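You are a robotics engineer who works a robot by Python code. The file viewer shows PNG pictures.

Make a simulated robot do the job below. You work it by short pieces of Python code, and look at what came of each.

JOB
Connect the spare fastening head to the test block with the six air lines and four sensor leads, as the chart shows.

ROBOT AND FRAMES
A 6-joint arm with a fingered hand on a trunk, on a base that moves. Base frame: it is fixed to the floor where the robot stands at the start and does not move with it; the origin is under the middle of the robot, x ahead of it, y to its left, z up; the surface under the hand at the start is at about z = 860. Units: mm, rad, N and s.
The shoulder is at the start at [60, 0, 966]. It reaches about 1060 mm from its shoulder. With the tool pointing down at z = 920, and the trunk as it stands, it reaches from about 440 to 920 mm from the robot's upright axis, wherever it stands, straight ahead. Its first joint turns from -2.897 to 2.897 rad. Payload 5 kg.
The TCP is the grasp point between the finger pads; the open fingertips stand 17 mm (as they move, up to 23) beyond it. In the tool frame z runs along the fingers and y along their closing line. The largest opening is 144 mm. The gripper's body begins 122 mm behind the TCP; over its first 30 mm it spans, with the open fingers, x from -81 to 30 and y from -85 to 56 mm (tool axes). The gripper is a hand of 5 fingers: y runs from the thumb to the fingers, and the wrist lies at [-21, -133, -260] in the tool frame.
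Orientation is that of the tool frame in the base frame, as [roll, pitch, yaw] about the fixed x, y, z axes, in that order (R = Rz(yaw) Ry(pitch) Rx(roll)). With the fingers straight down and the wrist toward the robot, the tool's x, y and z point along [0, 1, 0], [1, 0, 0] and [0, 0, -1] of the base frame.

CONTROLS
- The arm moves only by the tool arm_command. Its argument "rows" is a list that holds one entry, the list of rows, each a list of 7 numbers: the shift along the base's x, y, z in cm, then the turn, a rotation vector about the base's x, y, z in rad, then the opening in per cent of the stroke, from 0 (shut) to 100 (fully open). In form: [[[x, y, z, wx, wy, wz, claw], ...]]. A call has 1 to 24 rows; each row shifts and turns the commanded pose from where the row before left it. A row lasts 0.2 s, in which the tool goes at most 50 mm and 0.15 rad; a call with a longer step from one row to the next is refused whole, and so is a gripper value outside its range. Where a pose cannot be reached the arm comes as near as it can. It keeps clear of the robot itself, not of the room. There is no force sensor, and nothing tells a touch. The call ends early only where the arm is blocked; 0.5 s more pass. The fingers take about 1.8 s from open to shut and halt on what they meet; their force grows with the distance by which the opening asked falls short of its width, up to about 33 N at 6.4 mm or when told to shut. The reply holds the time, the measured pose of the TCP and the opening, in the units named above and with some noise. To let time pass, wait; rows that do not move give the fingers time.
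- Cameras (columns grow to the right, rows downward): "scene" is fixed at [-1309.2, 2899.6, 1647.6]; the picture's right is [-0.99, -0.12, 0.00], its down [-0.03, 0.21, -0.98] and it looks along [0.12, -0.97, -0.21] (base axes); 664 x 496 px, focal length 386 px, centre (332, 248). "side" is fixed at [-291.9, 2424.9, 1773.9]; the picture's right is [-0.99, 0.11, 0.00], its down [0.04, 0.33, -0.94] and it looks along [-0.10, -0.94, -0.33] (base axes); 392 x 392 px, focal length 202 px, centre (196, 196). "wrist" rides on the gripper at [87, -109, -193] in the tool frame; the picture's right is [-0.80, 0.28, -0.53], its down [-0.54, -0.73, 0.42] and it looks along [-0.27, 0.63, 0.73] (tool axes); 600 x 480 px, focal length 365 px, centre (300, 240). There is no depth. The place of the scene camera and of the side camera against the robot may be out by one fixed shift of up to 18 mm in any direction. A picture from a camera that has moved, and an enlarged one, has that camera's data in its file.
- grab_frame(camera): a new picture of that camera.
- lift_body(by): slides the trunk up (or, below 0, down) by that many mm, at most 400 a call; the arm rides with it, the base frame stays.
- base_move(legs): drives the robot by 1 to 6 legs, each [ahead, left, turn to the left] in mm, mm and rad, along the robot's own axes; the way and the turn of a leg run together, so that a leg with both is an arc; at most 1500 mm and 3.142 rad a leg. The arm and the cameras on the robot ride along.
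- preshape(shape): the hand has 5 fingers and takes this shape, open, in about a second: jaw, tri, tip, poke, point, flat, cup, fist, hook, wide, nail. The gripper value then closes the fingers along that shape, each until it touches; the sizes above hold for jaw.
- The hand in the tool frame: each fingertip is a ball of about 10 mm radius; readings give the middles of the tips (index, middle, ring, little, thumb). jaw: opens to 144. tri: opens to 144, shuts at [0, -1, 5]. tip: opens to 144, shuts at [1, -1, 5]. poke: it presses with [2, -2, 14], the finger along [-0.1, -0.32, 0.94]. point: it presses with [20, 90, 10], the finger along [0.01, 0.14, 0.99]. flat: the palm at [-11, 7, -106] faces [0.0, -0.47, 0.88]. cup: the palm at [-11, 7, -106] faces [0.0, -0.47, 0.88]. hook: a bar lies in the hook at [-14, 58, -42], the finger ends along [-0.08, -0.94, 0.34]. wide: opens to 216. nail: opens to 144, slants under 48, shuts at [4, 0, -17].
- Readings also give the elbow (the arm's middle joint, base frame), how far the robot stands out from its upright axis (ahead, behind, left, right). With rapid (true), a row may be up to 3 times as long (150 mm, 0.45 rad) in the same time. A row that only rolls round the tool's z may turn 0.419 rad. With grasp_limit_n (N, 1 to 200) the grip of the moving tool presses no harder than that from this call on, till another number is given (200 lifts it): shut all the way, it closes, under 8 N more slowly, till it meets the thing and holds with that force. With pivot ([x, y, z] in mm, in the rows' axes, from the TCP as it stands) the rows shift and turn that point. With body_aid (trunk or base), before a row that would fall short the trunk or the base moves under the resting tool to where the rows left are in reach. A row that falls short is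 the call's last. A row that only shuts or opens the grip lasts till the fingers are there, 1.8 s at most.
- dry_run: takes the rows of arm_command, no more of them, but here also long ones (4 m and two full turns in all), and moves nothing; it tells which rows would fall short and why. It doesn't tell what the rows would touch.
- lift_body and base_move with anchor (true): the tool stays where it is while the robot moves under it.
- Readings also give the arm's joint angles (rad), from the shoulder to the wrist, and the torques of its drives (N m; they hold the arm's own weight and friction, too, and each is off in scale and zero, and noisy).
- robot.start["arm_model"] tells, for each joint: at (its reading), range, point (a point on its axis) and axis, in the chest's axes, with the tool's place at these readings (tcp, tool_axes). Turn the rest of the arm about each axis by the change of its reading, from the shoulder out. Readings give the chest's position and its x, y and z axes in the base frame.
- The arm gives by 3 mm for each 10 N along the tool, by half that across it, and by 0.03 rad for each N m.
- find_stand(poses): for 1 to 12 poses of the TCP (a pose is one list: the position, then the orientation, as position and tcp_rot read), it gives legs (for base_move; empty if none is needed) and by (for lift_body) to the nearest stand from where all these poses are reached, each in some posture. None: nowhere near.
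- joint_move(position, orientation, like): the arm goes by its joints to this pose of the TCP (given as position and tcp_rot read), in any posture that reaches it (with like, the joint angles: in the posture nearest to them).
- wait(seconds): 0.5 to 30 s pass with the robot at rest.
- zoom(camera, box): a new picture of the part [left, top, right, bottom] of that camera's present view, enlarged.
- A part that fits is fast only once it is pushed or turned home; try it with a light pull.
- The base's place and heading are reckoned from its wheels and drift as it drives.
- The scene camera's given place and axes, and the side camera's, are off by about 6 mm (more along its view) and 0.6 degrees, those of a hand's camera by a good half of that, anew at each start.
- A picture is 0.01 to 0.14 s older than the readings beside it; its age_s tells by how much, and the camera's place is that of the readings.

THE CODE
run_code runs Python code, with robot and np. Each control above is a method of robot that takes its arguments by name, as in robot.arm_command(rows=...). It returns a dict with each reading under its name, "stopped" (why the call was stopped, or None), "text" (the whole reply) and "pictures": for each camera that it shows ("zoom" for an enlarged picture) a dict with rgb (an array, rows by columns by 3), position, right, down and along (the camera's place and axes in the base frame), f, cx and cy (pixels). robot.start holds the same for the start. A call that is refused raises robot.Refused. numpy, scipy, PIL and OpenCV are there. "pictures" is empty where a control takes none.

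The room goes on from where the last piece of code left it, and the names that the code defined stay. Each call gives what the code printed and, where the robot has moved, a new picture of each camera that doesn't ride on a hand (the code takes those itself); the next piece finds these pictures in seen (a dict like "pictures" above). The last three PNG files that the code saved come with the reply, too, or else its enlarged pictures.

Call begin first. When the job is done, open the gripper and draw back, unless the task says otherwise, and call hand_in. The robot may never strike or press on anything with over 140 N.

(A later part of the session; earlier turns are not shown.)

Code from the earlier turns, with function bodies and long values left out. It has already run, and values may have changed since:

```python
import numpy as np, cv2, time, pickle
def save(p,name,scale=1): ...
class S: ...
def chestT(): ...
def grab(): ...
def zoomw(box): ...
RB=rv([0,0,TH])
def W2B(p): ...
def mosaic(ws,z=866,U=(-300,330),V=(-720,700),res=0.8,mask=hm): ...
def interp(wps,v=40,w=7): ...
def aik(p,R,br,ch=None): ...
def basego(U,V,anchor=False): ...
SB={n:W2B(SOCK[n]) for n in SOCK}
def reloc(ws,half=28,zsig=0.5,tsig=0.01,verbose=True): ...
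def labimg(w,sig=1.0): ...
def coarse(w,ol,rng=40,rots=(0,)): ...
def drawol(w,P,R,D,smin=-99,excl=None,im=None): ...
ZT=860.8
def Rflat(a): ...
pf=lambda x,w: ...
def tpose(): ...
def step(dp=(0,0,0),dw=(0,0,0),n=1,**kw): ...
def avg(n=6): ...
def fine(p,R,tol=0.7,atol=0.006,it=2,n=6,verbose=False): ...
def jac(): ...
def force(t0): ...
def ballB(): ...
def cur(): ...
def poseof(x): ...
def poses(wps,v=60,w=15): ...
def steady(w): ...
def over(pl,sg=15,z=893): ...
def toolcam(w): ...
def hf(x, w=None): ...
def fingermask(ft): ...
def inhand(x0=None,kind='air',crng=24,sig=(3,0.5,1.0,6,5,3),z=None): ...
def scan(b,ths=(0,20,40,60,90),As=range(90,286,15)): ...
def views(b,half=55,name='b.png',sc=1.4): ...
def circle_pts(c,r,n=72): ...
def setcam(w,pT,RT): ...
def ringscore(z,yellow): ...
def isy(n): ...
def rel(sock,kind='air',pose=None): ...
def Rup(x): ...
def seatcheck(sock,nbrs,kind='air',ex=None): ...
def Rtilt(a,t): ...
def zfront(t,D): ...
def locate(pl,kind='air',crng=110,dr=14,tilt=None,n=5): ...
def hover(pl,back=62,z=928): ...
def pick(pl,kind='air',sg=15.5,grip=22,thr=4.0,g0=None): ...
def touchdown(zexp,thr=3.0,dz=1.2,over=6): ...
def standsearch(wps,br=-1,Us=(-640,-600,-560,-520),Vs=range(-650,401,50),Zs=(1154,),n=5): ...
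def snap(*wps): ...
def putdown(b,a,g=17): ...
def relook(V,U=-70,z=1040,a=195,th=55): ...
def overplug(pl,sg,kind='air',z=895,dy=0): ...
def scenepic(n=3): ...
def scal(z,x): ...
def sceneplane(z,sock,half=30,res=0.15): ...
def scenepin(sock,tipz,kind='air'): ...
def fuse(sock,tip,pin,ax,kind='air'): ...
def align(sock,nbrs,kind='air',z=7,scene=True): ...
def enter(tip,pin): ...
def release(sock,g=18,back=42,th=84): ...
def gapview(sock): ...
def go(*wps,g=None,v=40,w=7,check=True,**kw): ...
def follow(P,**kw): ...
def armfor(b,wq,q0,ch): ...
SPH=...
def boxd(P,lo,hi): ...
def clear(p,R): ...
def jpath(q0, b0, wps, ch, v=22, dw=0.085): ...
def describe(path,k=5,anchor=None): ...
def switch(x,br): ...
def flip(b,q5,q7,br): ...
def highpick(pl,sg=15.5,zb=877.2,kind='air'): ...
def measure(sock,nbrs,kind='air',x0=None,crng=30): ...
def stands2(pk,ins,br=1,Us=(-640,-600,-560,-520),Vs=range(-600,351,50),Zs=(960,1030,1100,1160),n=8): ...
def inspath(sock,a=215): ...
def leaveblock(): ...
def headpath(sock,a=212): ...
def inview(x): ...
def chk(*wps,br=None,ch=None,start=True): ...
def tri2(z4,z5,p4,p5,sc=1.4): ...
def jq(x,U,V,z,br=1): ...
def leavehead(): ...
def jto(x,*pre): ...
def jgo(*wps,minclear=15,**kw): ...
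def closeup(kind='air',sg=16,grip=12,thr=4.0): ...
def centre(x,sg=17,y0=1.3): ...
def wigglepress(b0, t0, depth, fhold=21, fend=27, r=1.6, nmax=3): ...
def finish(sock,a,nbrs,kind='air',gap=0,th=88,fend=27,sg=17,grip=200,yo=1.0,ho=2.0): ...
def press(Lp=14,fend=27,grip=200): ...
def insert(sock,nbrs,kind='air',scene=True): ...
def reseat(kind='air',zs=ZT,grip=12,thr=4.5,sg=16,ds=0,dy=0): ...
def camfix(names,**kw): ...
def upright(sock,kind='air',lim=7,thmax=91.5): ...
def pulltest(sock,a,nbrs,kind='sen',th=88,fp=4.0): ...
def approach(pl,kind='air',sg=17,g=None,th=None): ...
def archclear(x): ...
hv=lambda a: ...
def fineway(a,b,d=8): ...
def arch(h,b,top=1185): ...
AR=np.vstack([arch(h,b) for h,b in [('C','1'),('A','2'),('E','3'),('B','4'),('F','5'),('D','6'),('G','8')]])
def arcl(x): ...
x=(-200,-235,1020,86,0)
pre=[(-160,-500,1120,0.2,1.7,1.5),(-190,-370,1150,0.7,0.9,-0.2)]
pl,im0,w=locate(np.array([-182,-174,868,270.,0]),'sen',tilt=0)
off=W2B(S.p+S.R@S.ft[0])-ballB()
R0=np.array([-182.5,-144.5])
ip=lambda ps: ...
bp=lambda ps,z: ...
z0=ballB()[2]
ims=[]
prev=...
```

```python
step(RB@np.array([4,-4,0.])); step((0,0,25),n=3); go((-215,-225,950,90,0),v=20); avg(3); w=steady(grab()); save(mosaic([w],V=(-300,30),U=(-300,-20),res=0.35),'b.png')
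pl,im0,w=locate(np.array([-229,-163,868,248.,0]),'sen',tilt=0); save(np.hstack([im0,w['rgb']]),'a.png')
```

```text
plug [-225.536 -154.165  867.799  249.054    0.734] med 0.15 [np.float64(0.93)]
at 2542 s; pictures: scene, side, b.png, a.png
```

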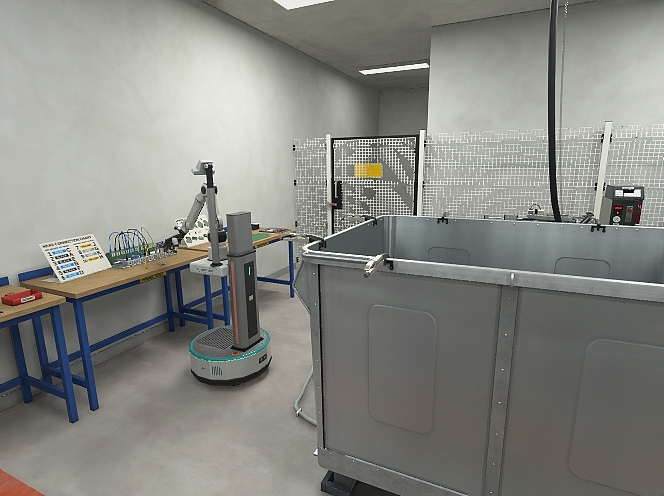

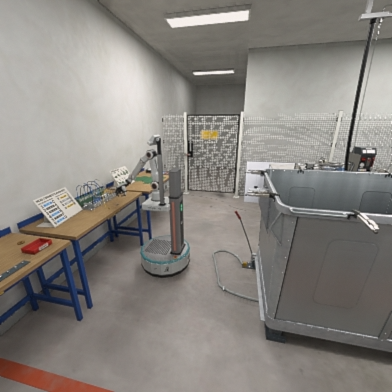

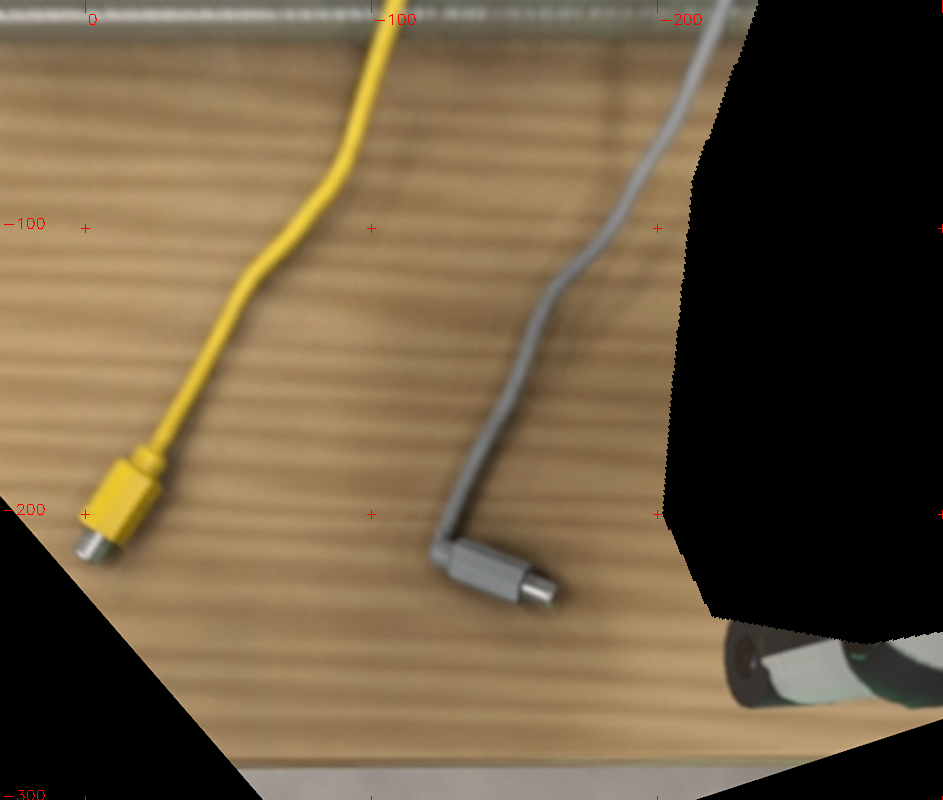

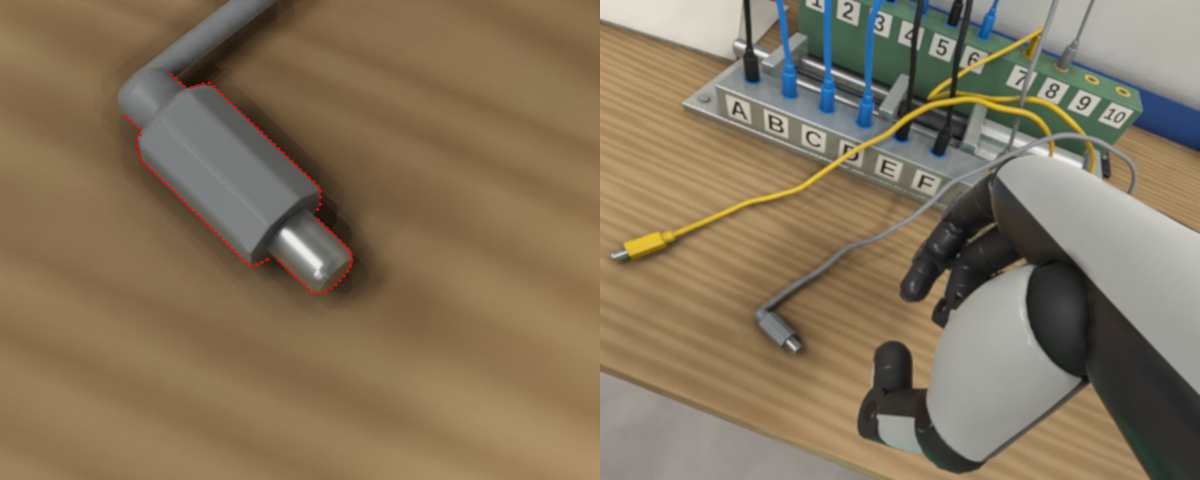

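```python
bb=pl[:2]-16*hv(pl[3])
for a in [249,240,225,200,170]: print(a,arcl((*bb,872,a,-3)),arcl((*bb,900,a,-3))[0],arcl((*bb,940,a,-3))[0])
for bs in [(-748,-400),(-748,-480),(-700,-500),(-748,-560),(-748,-50),(-748,50)]:
    print(bs,[jq((*bb,z,a,-3),*bs,1104) for a,z in [(249,872),(240,872),(249,935),(160,900)]])
```

```text
249 (9, np.int64(17), array([ -54.,  -77., 1086.]), array([  14.,  -77., 1075.])) 16 31
240 (7, np.int64(17), array([ -46., -104., 1086.]), array([  14.,  -77., 1075.])) 14 30
225 (-1, np.int64(17), array([ -43., -150., 1086.]), array([  14., -161., 1075.])) 6 21
200 (21, np.int64(17), array([ -64., -224., 1086.]), array([  11., -208., 1060.])) 28 42
170 (81, np.int64(17), array([-127., -291., 1086.]), array([  11., -276., 1060.])) 87 94
(-748, -400) [(array([-0.47,  1.08,  0.97, -0.57,  2.27, -3.02]), np.float64(-0.02)), (array([-0.43,  1.06,  1.  , -0.45,  2.19, -2.87]), np.float64(0.13)), (array([-0.47,  0.99,  0.96, -0.68,  2.43, -3.11]), np.float64(-0.1)), (array([-0.18,  0.58,  1.78,  0.62,  1.16, -1.85]), np.float64(0.78))]
(-748, -480) [(array([-0.57,  1.27,  0.6 , -0.68,  2.52, -3.07]), np.float64(-0.06)), (array([-0.53,  1.22,  0.69, -0.49,  2.37, -2.85]), np.float64(0.15)), (array([-0.57,  1.2 ,  0.59, -0.85,  2.74,  3.07]), np.float64(-0.07)), (array([-0.32,  0.62,  1.71,  0.69,  1.09, -1.73]), np.float64(0.86))]
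(-700, -500) [(array([-0.62,  1.12,  0.88, -0.47,  2.26, -2.87]), np.float64(0.14)), (array([-0.59,  1.09,  0.95, -0.33,  2.15, -2.71]), np.float64(0.3)), (array([-0.62,  1.04,  0.88, -0.56,  2.41, -2.94]), np.float64(0.06)), (array([-0.38,  0.54,  1.85,  0.78,  1.  , -1.74]), np.float64(0.71))]
(-748, -560) [None, None, None, (array([-0.45,  0.69,  1.59,  0.72,  1.02, -1.59]), np.float64(0.97))]
(-748, -50) [(array([ 0.04,  0.84,  1.4 , -0.77,  2.01,  2.97]), np.float64(0.03)), (array([ 0.08,  0.87,  1.35, -0.71,  2.05,  3.04]), np.float64(-0.04)), (array([ 0.04,  0.75,  1.39, -0.86,  2.16,  2.87]), np.float64(0.13)), (array([ 0.44,  0.69,  1.59,  0.13,  1.63, -2.31]), np.float64(0.69))]
(-748, 50) [(array([ 0.2 ,  0.87,  1.34, -0.88,  2.02,  2.84]), np.float64(0.16)), (array([ 0.23,  0.91,  1.28, -0.84,  2.09,  2.89]), np.float64(0.11)), (array([ 0.2 ,  0.78,  1.34, -0.97,  2.17,  2.73]), np.float64(0.27)), (array([ 0.59,  0.81,  1.38, -0.04,  1.82, -2.44]), np.float64(0.57))]
at 2542 s; pictures: none, as the robot has not moved
```

```python
go((-230,-220,1060,95,0),v=30); basego(-690,-490); avg(2); print(cur(),S.q)
W=[(-190,-330,1050,130,0),(-225,-220,1010,180,0),(-232,-160,975,225,0),(-222,-125,945,242,0)]
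chk(*W); print([arcl(x)[0] for x in interp([cur()]+[np.array(x,float) for x in W],60,15)])
```

```text
base (array([-691.797, -489.323]), np.float64(-0.016916294458073466))
[-173.435 -443.057 1059.074   94.74     0.118] [ 0.183 -0.197  0.     2.32   0.675  0.702 -0.967]
margin 0.24 clear 73
   (-190, -330, 1050, 130, 0) [-0.    0.01  2.13  0.62  1.03 -1.42]
   (-225, -220, 1010, 180, 0) [-0.28  0.38  1.77  0.33  1.48 -1.96]
   (-232, -160, 975, 225, 0) [-0.52  0.73  1.3  -0.13  1.98 -2.5 ]
   (-222, -125, 945, 242, 0) [-0.62  0.93  1.03 -0.35  2.21 -2.76]
[202, 167, 145, 131, 105, 96, 105, 118, 94, 77, 59, 45, 39]
at 2546 s; pictures: scene, side
```

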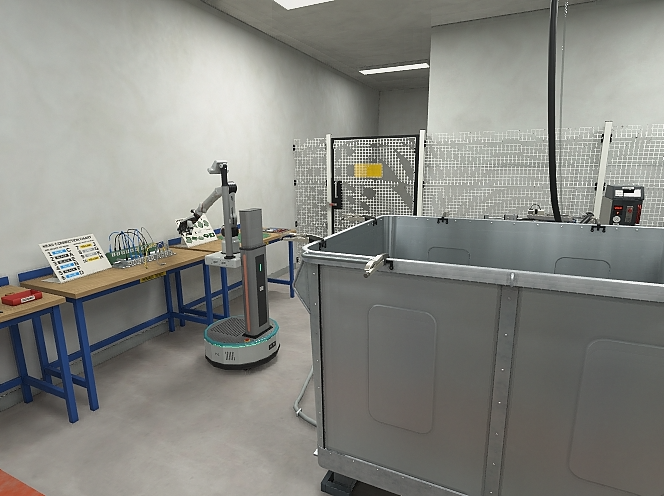

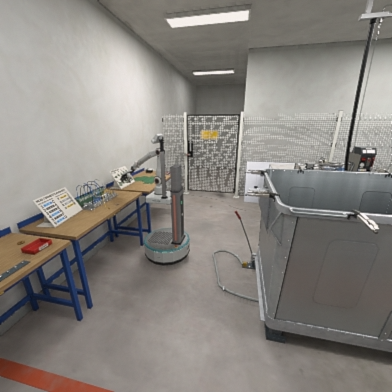

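```python
go(*W,v=25); go((-214,-108,935,242,0),v=15); pl,im0,w=locate(pl,'sen',tilt=0); save(np.hstack([im0,w['rgb']]),'a.png'); z4,z5=views((-100,-130,1020),half=45)
```

```text
plug [-223.994 -155.174  867.8    249.163   -0.674] med 0.13 [np.float64(0.92)]
at 2554 s; pictures: scene, side, a.png, b.png
```

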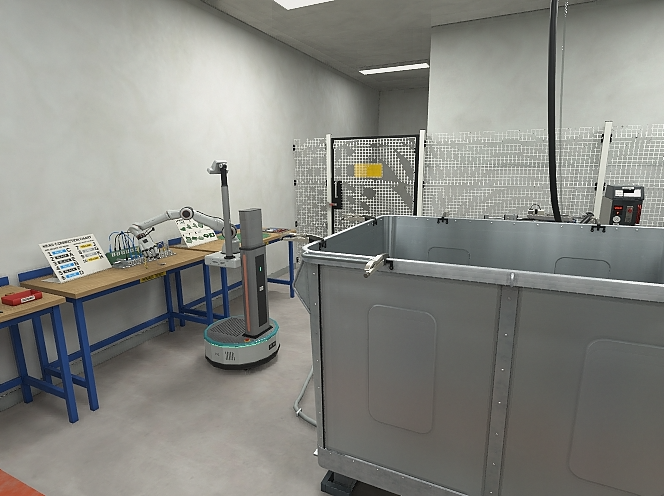

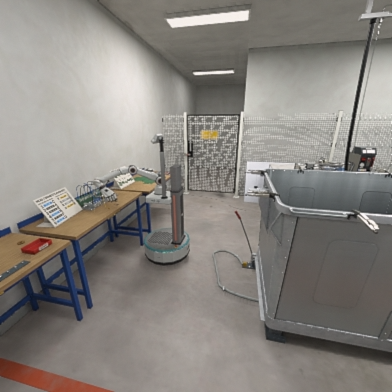

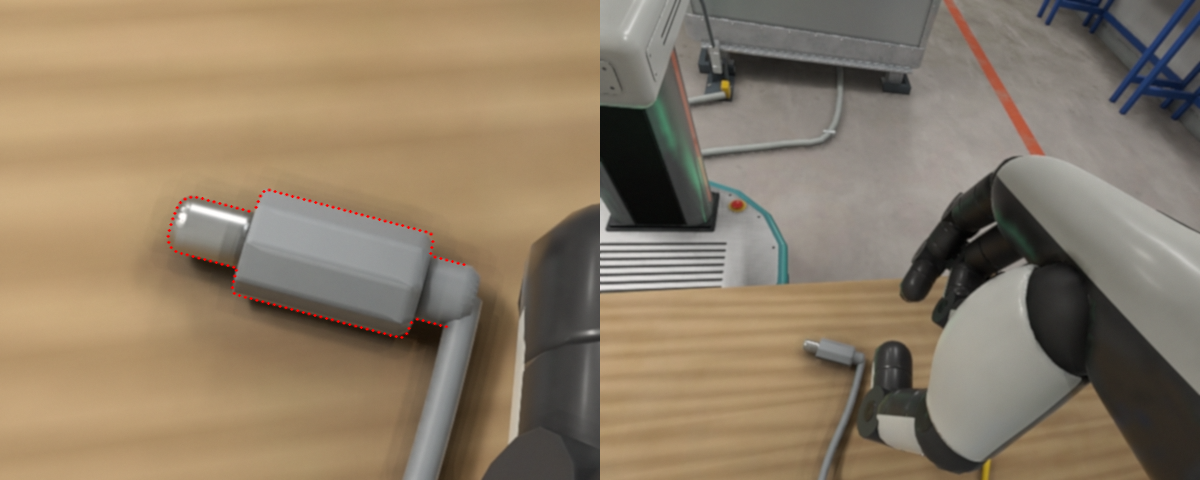

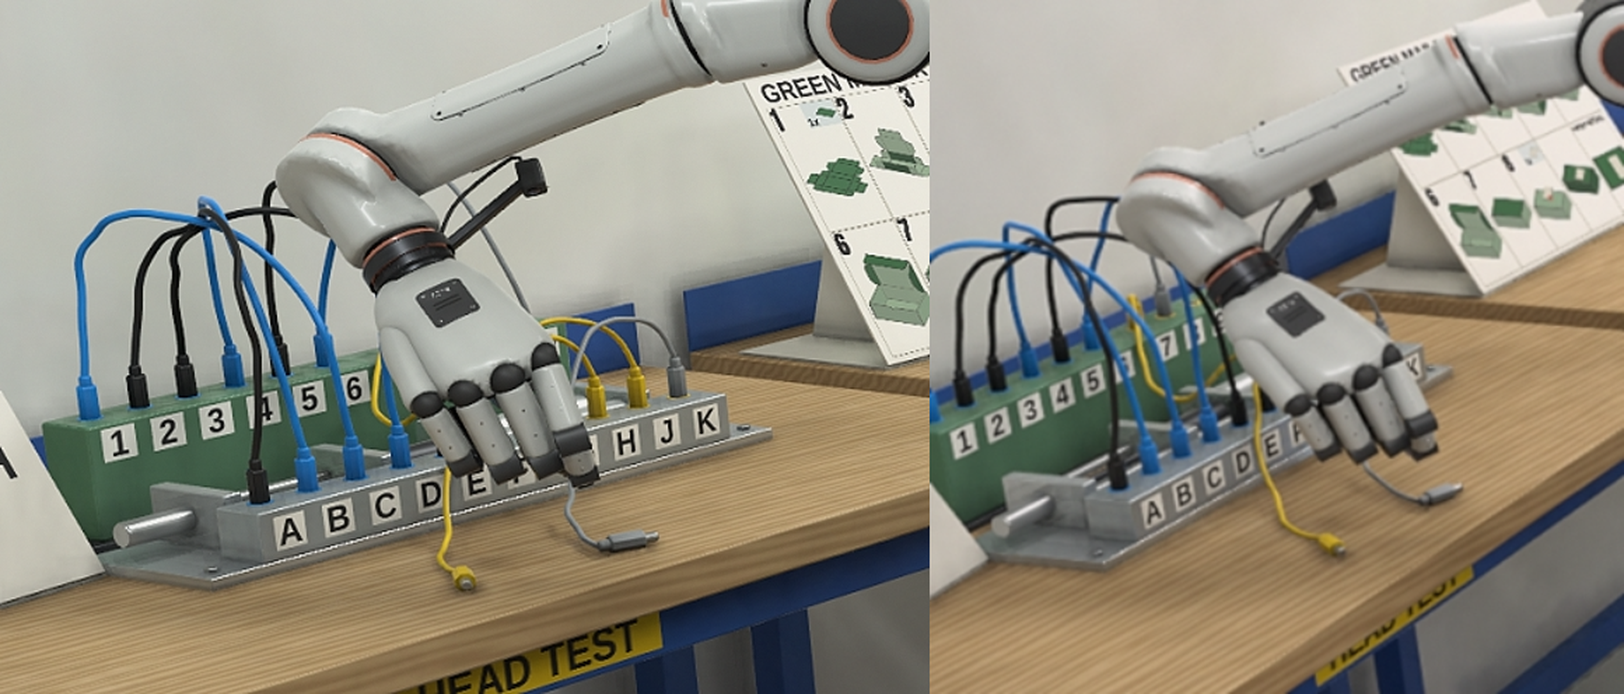

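```python
b=pl[:2]-15*hv(pl[3]); a=246; pl2=np.r_[b+15*hv(a),pl[2],a,0]; S.g=17; step()
b0=pl[:2]-3*hv(pl[3]); go((*b0,925,a,-3),(*b0,889,a,-3),v=12); fine(*poseof(np.r_[b,886,a,-3]),n=4,it=2,tol=1.0); avg(2)
x,im=inhand([15,1.8,-(ballB()[2]-ZT-7),3,3,0],'sen',crng=60,sig=(4,4,0.3,3,10,10)); save(np.hstack([steady(grab())['rgb'],im]),'a.png'); z4,z5=views((-60,-110,1030),half=35); print(S.q)
```

```text
inhand [ 14.152  -0.545 -17.903   3.013   2.771   4.47 ] med 0.21 [np.float64(0.85)] ymid 0.3 w 23.3 tip px [125.777 352.574]
[-0.623  1.028  0.     1.018 -0.398  2.173 -2.8  ]
at 2562 s; pictures: scene, side, a.png, b.png
```

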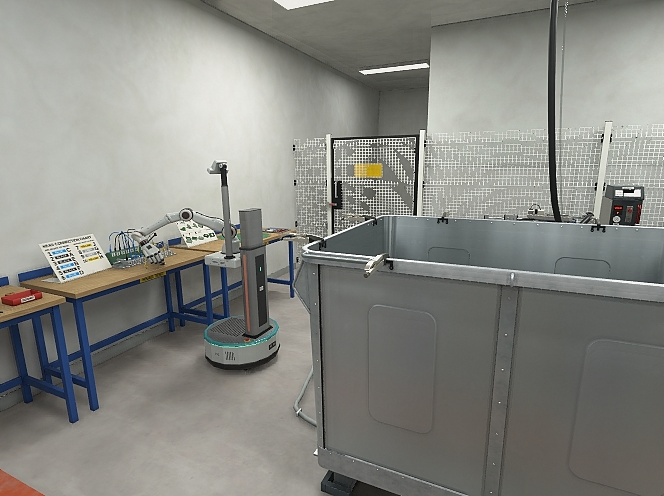

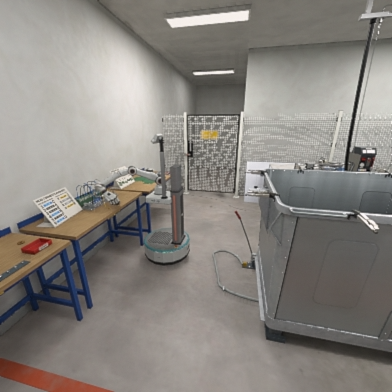

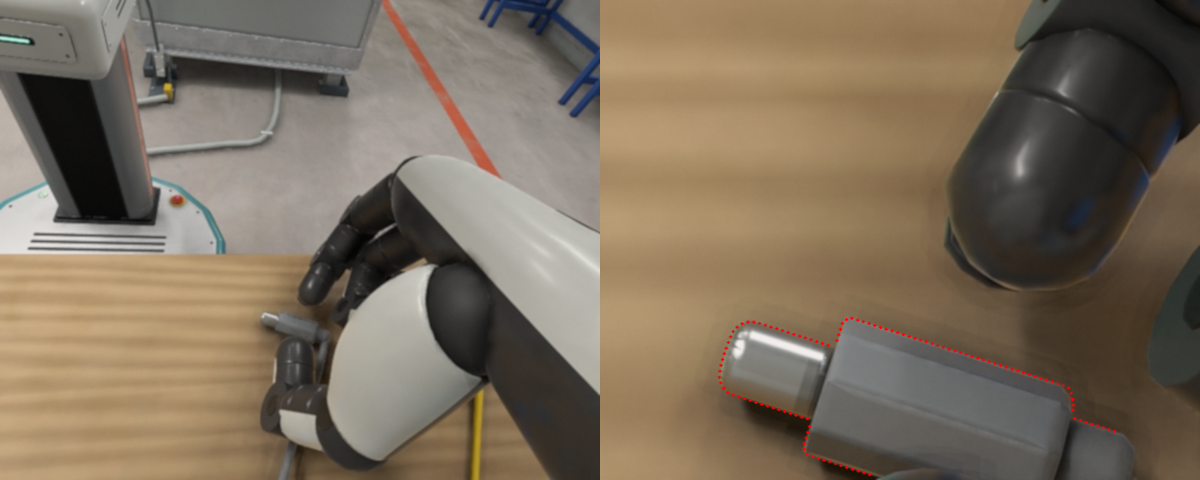

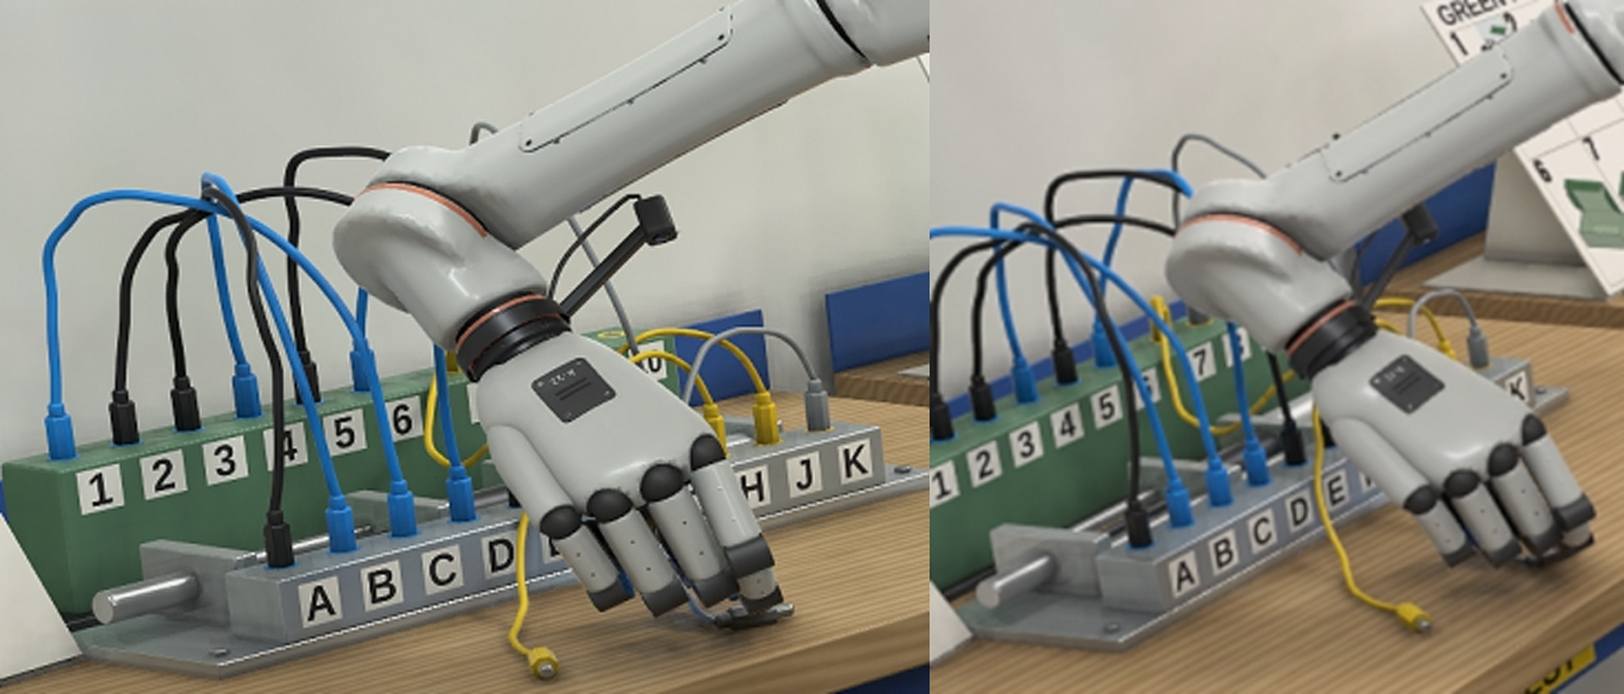

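```python
centre(x,15,y0=1.9); im=closeup('sen',sg=15); w=grab(); save(np.hstack([im,w['rgb']]),'a.png'); print(cur())
```

```text
touch  [874.2 875.1 F-1.1] [872.8 874.8 F-0.4] [871.4 872.7 F0.4] [870.0 872.7 F3.0] [868.6 872.4 F7.2]
grip 10.6 8.9
inhand [15.644  3.199 -6.76   3.565  6.386  2.94 ] med 0.42 [np.float64(0.89)] ymid 2.5 w 6.3 tip px [113.25  339.093]
[-220.398 -139.492  899.713  246.213   -2.862]
at 2576 s; pictures: scene, side, a.png
```

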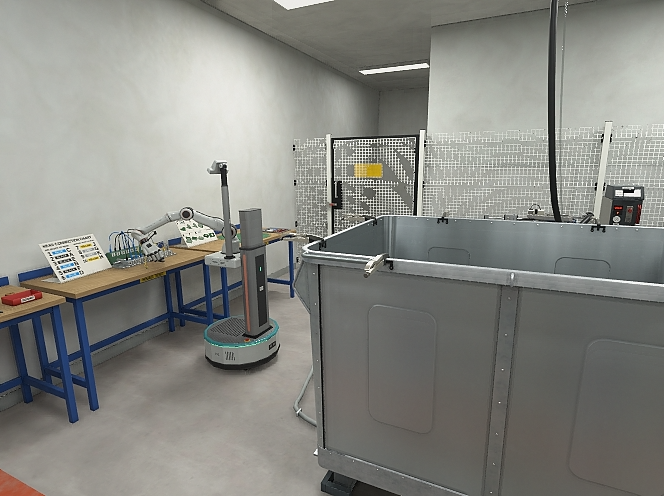

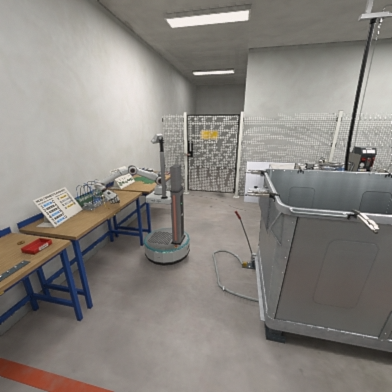

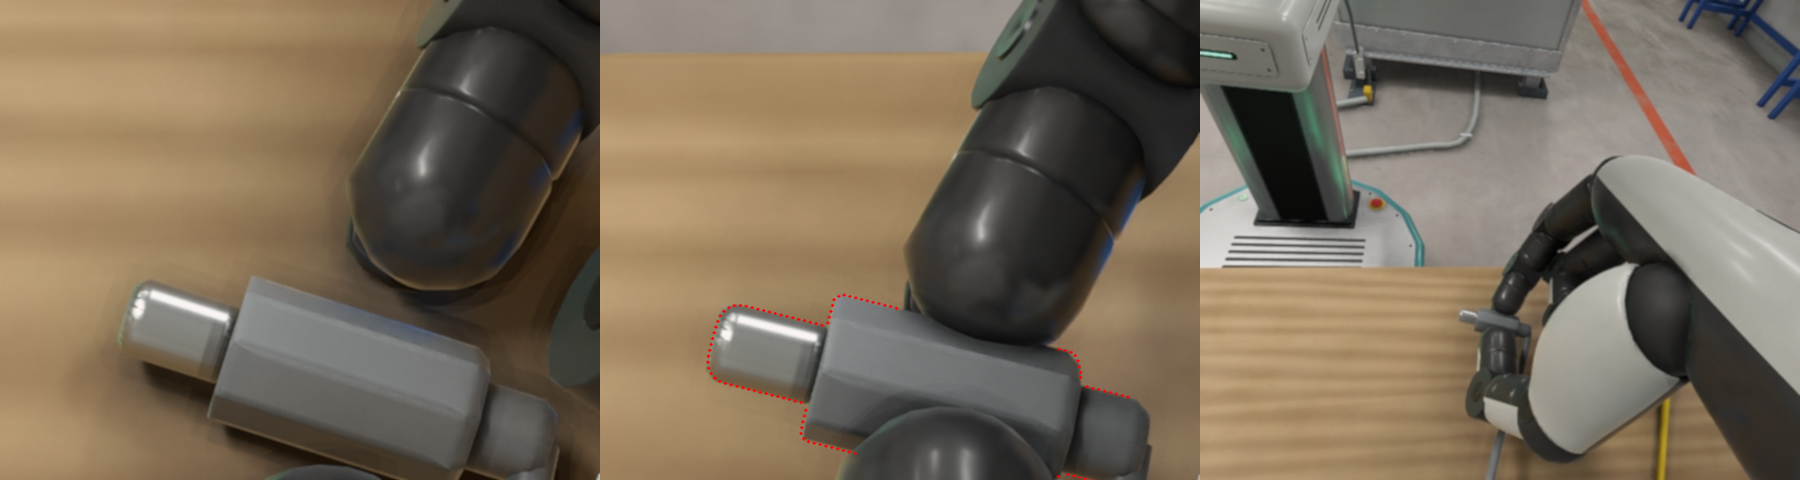

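```python
W=[(-225,-150,940,232,-3),(-222,-175,990,190,-6),(-205,-220,1050,155,-10),(-190,-260,1100,130,-15)]
chk(*W); print(min(arcl(x)[0] for x in interp([cur()]+[np.array(x,float) for x in W],30,8)))
go(*W,v=20,w=6); avg(2); x,im=inhand(S.hx,'sen',crng=40,sig=(3,1,1,15,6,20)); save(im,'a.png'); z4,z5=views((-60,-300,1020),half=45)
wps=[(-140,-330,1230,0.6,0.75,0.3),(-55,-385,1275,0.6,0.77,0.8)]
describe(jpath(S.q,ballB(),wps,chestT()),4,'K')
```

```text
margin 0.19 clear 48
   (-225, -150, 940, 232, -3) [-0.56  0.87  1.17 -0.24  2.09 -2.6 ]
   (-222, -175, 990, 190, -6) [-0.37  0.57  1.55  0.22  1.67 -2.02]
   (-205, -220, 1050, 155, -10) [-0.19  0.28  1.85  0.5   1.39 -1.61]
   (-190, -260, 1100, 130, -15) [-0.07  0.07  2.02  0.66  1.23 -1.31]
15
inhand [15.416  2.602 -8.365  2.118  3.066 10.72 ] med 0.22 [np.float64(0.82)] ymid 2.0 w 5.2 tip px [117.148 334.977]
[-187. -264. 1108.] pin [-0.57  0.78  0.27] y [ 0.81  0.59 -0.02] q [-0.06  0.05  2.02  0.66  1.2  -1.22] head 196 L 265
[-177. -279. 1135.] pin [-0.31  0.89  0.33] y [ 0.93  0.36 -0.11] q [-0.04 -0.05  2.06  0.64  1.1  -0.88] head 215 L 271
[-166. -294. 1162.] pin [-0.03  0.92  0.39] y [ 0.98  0.11 -0.18] q [-0.03 -0.15  2.1   0.63  1.   -0.55] head 236 L 281
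[-156. -308. 1189.] pin [0.23 0.86 0.46] y [ 0.96 -0.13 -0.24] q [-0.02 -0.24  2.14  0.62  0.9  -0.21] head 258 L 294
[-145. -323. 1216.] pin [0.45 0.72 0.53] y [ 0.89 -0.33 -0.32] q [-0.02 -0.32  2.18  0.61  0.8   0.13] head 278 L 309
[-112. -348. 1245.] pin [0.65 0.47 0.59] y [ 0.75 -0.46 -0.46] q [ 0.01 -0.31  2.14  0.6   0.76  0.47] head 288 L 316
[ -55. -385. 1275.] pin [0.8  0.15 0.58] y [ 0.57 -0.5  -0.66] q [ 0.07 -0.21  2.01  0.6   0.77  0.8 ] head 295 L 326
[ -55. -385. 1275.] pin [0.8  0.15 0.58] y [ 0.57 -0.5  -0.66] q [ 0.07 -0.21  2.01  0.6   0.77  0.8 ] head 295 L 326
at 2581 s; pictures: scene, side, a.png, b.png
```

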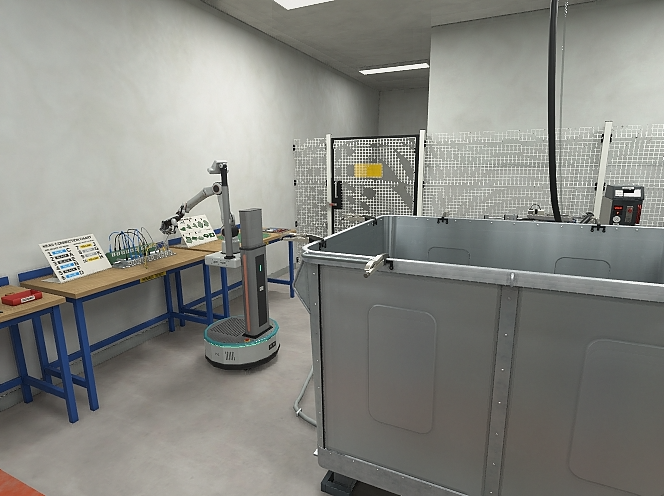

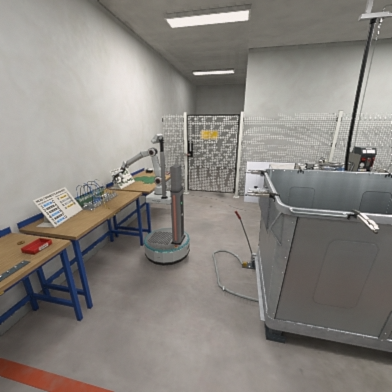

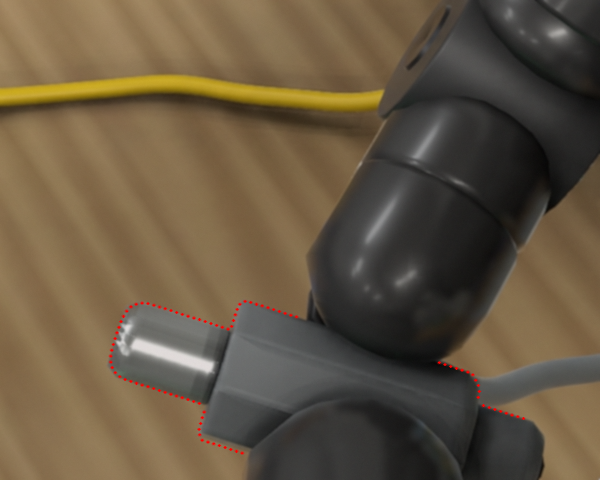

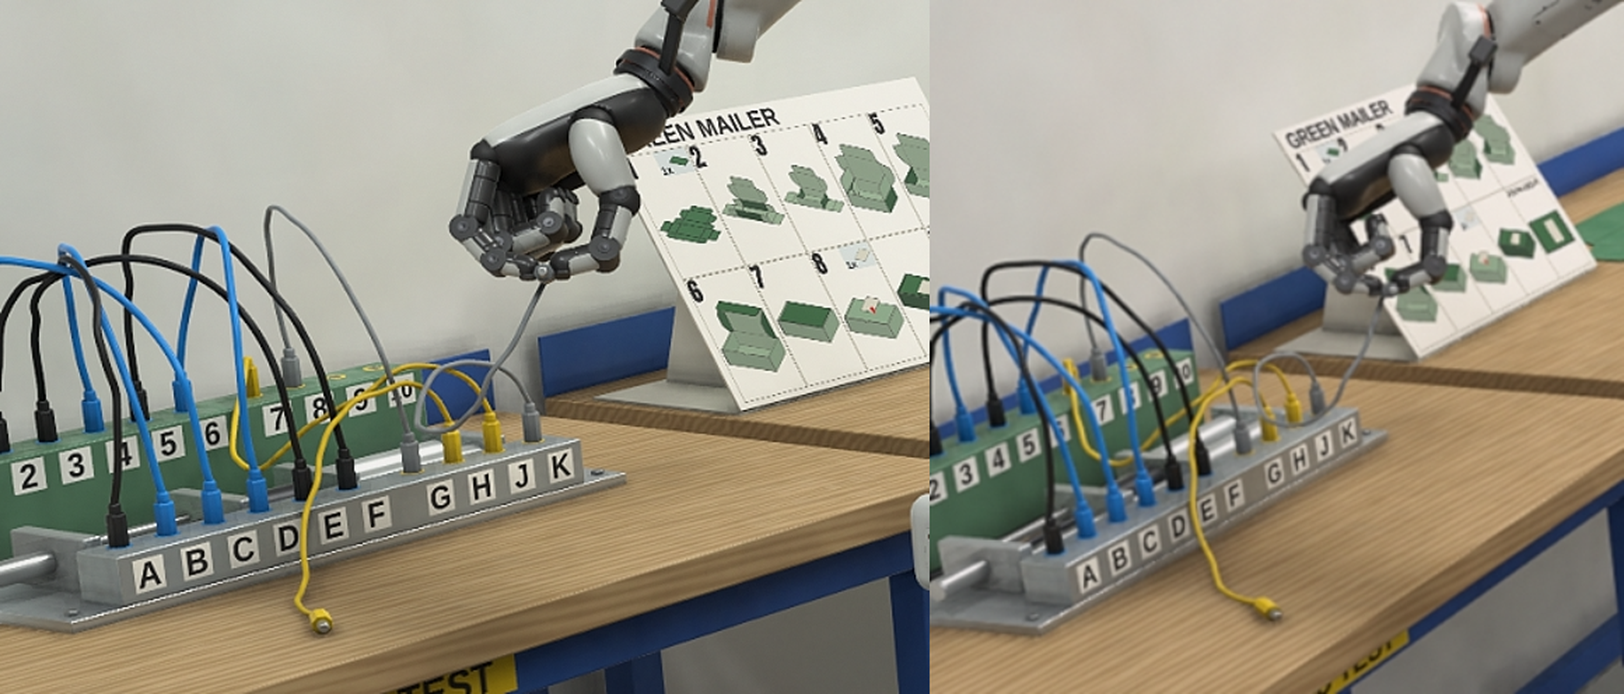

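```python
jgo(*wps); basego(-645,-415,anchor=True); avg(3); print(ballB(),S.q,S.w)
sV=-358
q1=aik(*poseof(np.array((170,sV-40,1105,218,80.))),1); print(q1)
wps=[(-5,-385,1288,0.6,0.8,1.1),(100,sV-22,1265,0.65,1.1,1.9),(172,sV-50,1170,0.65,1.55,2.45),(170,sV-40,1105,*q1[4:])]
p=jpath(S.q,ballB(),wps,chestT()); describe(p,4,'K')
def arcp(p,R):
    P=W2B(p+SPH[:,:3]@R.T); return round((np.linalg.norm(P[:,None]-AR[None],axis=2)-SPH[:,3:4]).min())
print([arcp(p_,R_) for q,p_,R_ in p[::2]]); z4,z5=views((-20,-350,1100),half=55)
```

```text
base (array([-641.337, -417.98 ]), np.float64(-0.013916294458073464))
[ -56.705 -384.643 1274.79 ] [ 0.295 -0.309  0.     2.094  0.637  0.972  0.543] 5.5
[0.281 0.901 0.    0.877 0.525 1.925 2.622]
[ -49. -385. 1277.] pin [0.81 0.09 0.57] y [ 0.54 -0.5  -0.68] q [ 0.28 -0.3   2.08  0.63  0.95  0.62] head 295 L 327
[ -20. -385. 1284.] pin [ 0.85 -0.12  0.52] y [ 0.41 -0.48 -0.78] q [ 0.22 -0.26  2.04  0.61  0.85  0.94] head 296 L 331
[  16. -384. 1283.] pin [ 0.87 -0.36  0.35] y [ 0.24 -0.32 -0.91] q [ 0.19 -0.17  1.96  0.61  0.86  1.26] head 296 L 332
[  58. -382. 1274.] pin [ 0.84 -0.55  0.03] y [ 0.02 -0.03 -1.  ] q [ 0.18 -0.02  1.82  0.63  0.98  1.58] wall 265 L 332
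[ 100. -380. 1265.] pin [ 0.72 -0.62 -0.32] y [-0.17  0.28 -0.94] q [0.18 0.13 1.66 0.65 1.1  1.9 ] wall 221 L 339
[ 141. -396. 1211.] pin [ 0.45 -0.5  -0.74] y [-0.41  0.62 -0.67] q [0.23 0.38 1.43 0.65 1.36 2.21] wall 168 L 310
[ 172. -406. 1157.] pin [ 0.13 -0.27 -0.95] y [-0.53  0.8  -0.3 ] q [0.27 0.65 1.15 0.62 1.62 2.48] wall 130 L 286
[ 170. -398. 1105.] pin [-0.14 -0.11 -0.98] y [-0.62  0.79 -0.  ] q [0.28 0.9  0.88 0.52 1.92 2.62] wall 126 L 249
[ 170. -398. 1105.] pin [-0.14 -0.11 -0.98] y [-0.62  0.79 -0.  ] q [0.28 0.9  0.88 0.52 1.92 2.62] wall 126 L 249
[162, 156, 150, 145, 128, 113, 98, 84, 70, 58, 51, 49, 49, 47, 46]
at 2591 s; pictures: scene, side, b.png
```

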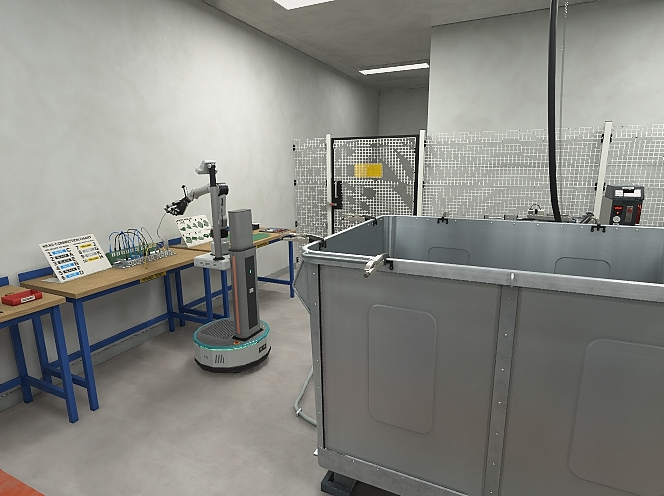

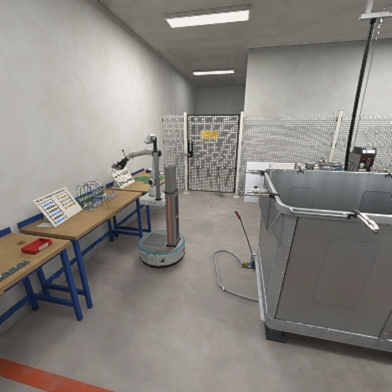

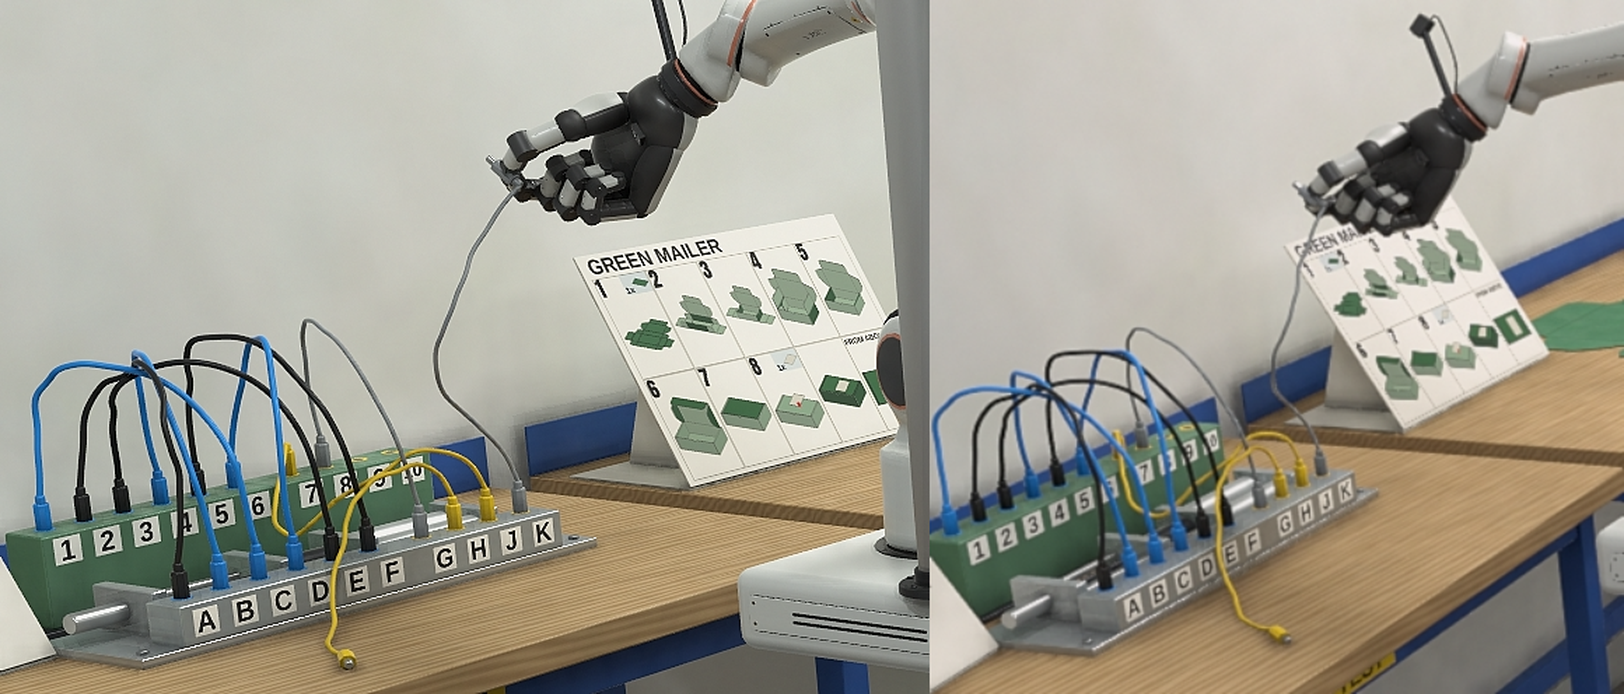

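```python
jgo(*wps); avg(3); w=steady(grab()); reloc([w]); x,im=inhand(S.hx,'sen',crng=40,sig=(3,1,1,15,6,20))
s=SB['9']; go((s[0]-5,s[1]-25,s[2]+90,216,88),(s[0]-5,s[1]-3,s[2]+68,215,90),v=15); avg(2); w2=steady(grab()); save(np.hstack([im,w['rgb'],w2['rgb']]),'a.png'); z4,z5=views((120,-340,1000),half=30)
```

```text
reloc ['9', '10'] shift [-0.373 -0.158  0.219] dth 0.0015 rms px 0.06
inhand [15.971  2.395 -8.974  0.007  2.391 12.542] med 0.14 [np.float64(0.85)] ymid 2.2 w 4.3 tip px [112.896 331.019]
at 2602 s; pictures: scene, side, a.png, b.png
```

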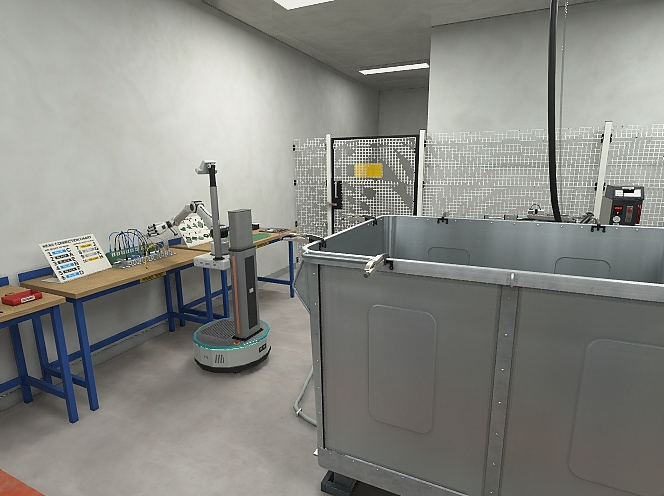

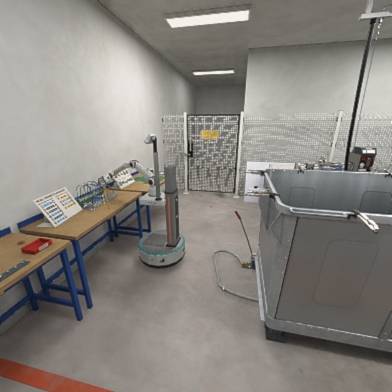

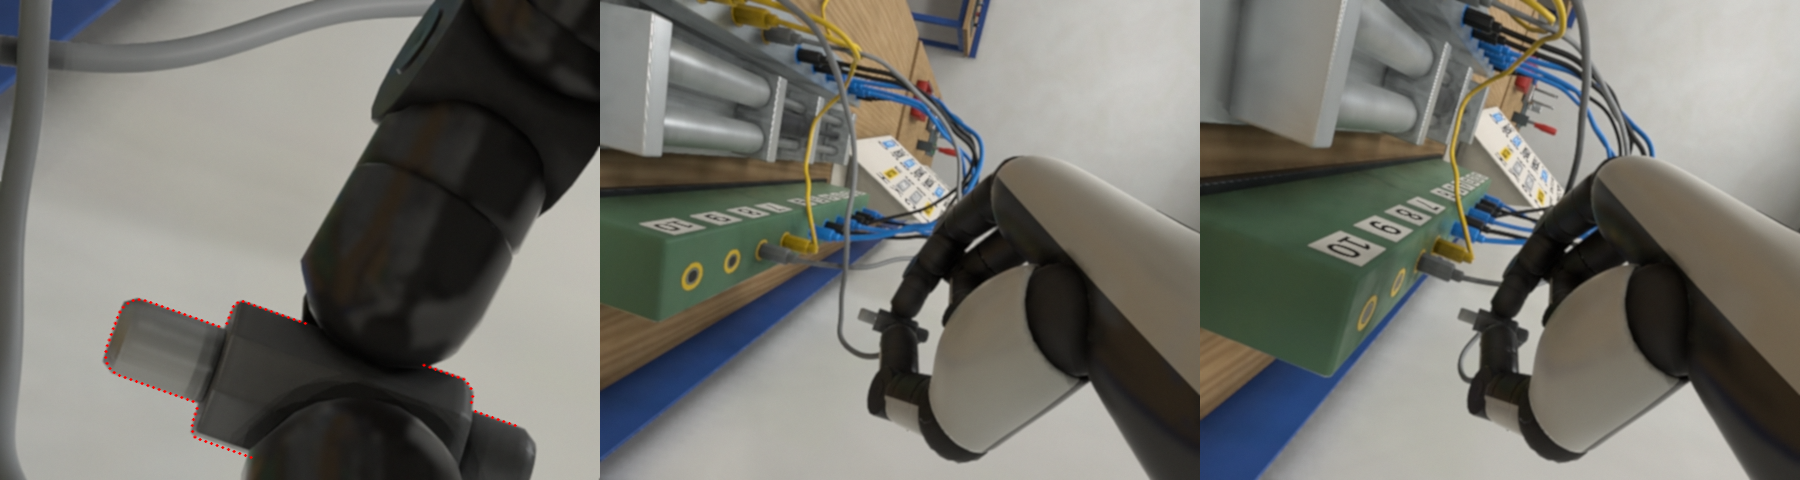

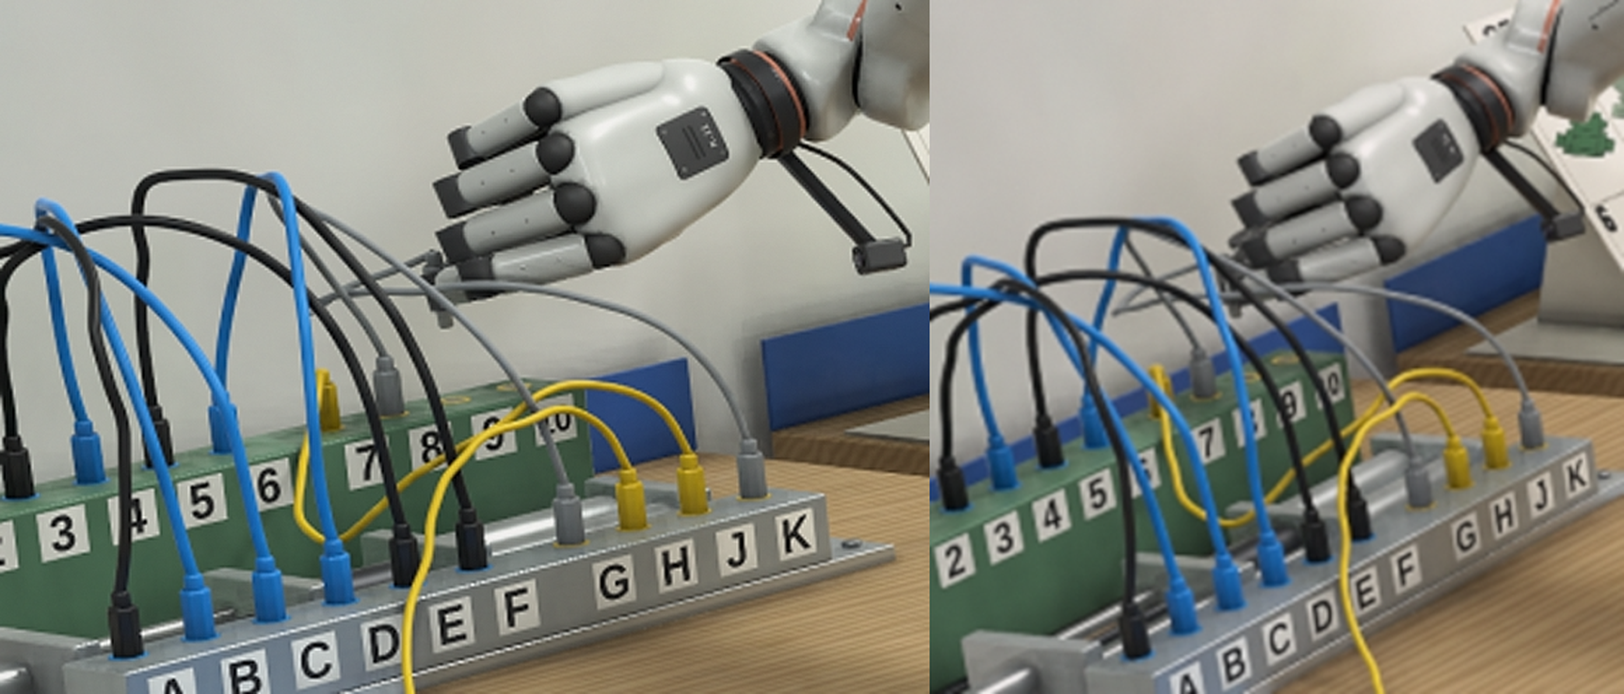

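```python
ok=insert('9',['9','10'],'sen'); print(ok,cur())
```

```text
inhand [15.967  2.362 -8.903 -0.411  2.469 11.956] med 0.22 [np.float64(0.83)] ymid 2.2 w 4.2 tip px [113.216 330.26 ]
camfix [('9', np.float32(0.87)), ('10', np.float32(0.85))] cam shift [ 0.173 -2.706  0.712] rot [ 0.138  0.042 -0.77 ] med 0.27 bias 1.03
tip rel [ 3.662 -1.71  42.045] pinch axis pt [ 3.4   -0.544 68.985] tilt 2.5 axis [ 0.01  -0.043 -0.999]
tip rel [ 3.662 -1.71  42.045] pinch axis pt [ 3.4   -0.544 68.985] tilt 2.5 axis [ 0.01  -0.043 -0.999]
upright -> [215.119  90.546]
inhand [15.973  2.439 -8.749 -0.333  2.433 12.055] med 0.19 [np.float64(0.82)] ymid 2.0 w 4.2 tip px [113.099 330.241]
camfix [('9', np.float32(0.9)), ('10', np.float32(0.89))] cam shift [ 0.041 -0.898  0.803] rot [ 0.319 -0.742 -2.219] med 0.32 bias 0.96
tip rel [ 4.375 -2.286 41.533] pinch axis pt [ 4.137 -2.399 68.505] tilt 0.6 axis [ 0.009  0.004 -1.   ]
tip rel [ 4.375 -2.286 41.533] pinch axis pt [ 4.137 -2.399 68.505] tilt 0.6 axis [ 0.009  0.004 -1.   ]
inhand [15.971  2.44  -8.769 -0.393  2.48  12.024] med 0.21 [np.float64(0.78)] ymid 2.0 w 4.2 tip px [113.075 330.365]
camfix [('9', np.float32(0.69)), ('10', np.float32(0.68))] cam shift [-0.155 -2.022  0.194] rot [ 0.561 -0.771 -0.137] med 0.16 bias 1.32
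tip rel [-0.906  1.599  7.219] pinch axis pt [-1.133  1.513 34.19 ] tilt 0.5 axis [ 0.008  0.003 -1.   ]
scene: pin at 1.95 mm (score 30) along [-0.626 -0.78 ]
  range correction -2.6
inhand [15.978  2.437 -8.778 -0.296  2.431 11.958] med 0.21 [np.float64(0.78)] ymid 2.0 w 4.2 tip px [113.022 330.351]
camfix [('9', np.float32(0.65)), ('10', np.float32(0.66))] cam shift [ 0.62  -1.256  0.166] rot [ 0.136 -1.349 -0.155] med 0.17 bias 1.36
tip rel [1.422 2.341 6.114] pinch axis pt [ 1.153  2.216 33.09 ] tilt 0.6 axis [ 0.01   0.005 -1.   ]
scene: pin at 0.15 mm (score 31) along [-0.626 -0.78 ]
  range correction -2.9
fused tip [ 0.037 -0.159  6.114]
enter  [0.5 F1.3] [-2.9 F3.9] [-2.4 F5.8] [-3.7 F5.2] [-4.3 F6.8] w 3.3 ok True
wiggle  [-5.4 F10] [-7.1 F13] [-8.2 F16] [-10.7 F13] [-10.3 F14] [-10.6 F19] [-10.7 F23] W (-11.9 -5,-2,24) (-11.8 -6,-4,24) (-11.7 -9,-2,21) (-11.7 -5,1,22) (-11.7 -6,-1,21) W (-11.8 1,-2,20) (-11.7 -3,-3,21) (-11.7 -9,-1,21) (-11.7 -5,1,19) (-11.7 -3,-0,22) W (-11.7 1,-2,20) (-11.7 -3,-3,21) (-11.7 -9,-1,21) (-11.6 -6,0,22) (-11.6 -6,-1,22) [-11.8 F24] [-14.3 F28]
w 2.2
True [ 154.471 -399.073  984.218  214.871   83.886]
at 2645 s; pictures: scene, side, a.png, c.png
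```

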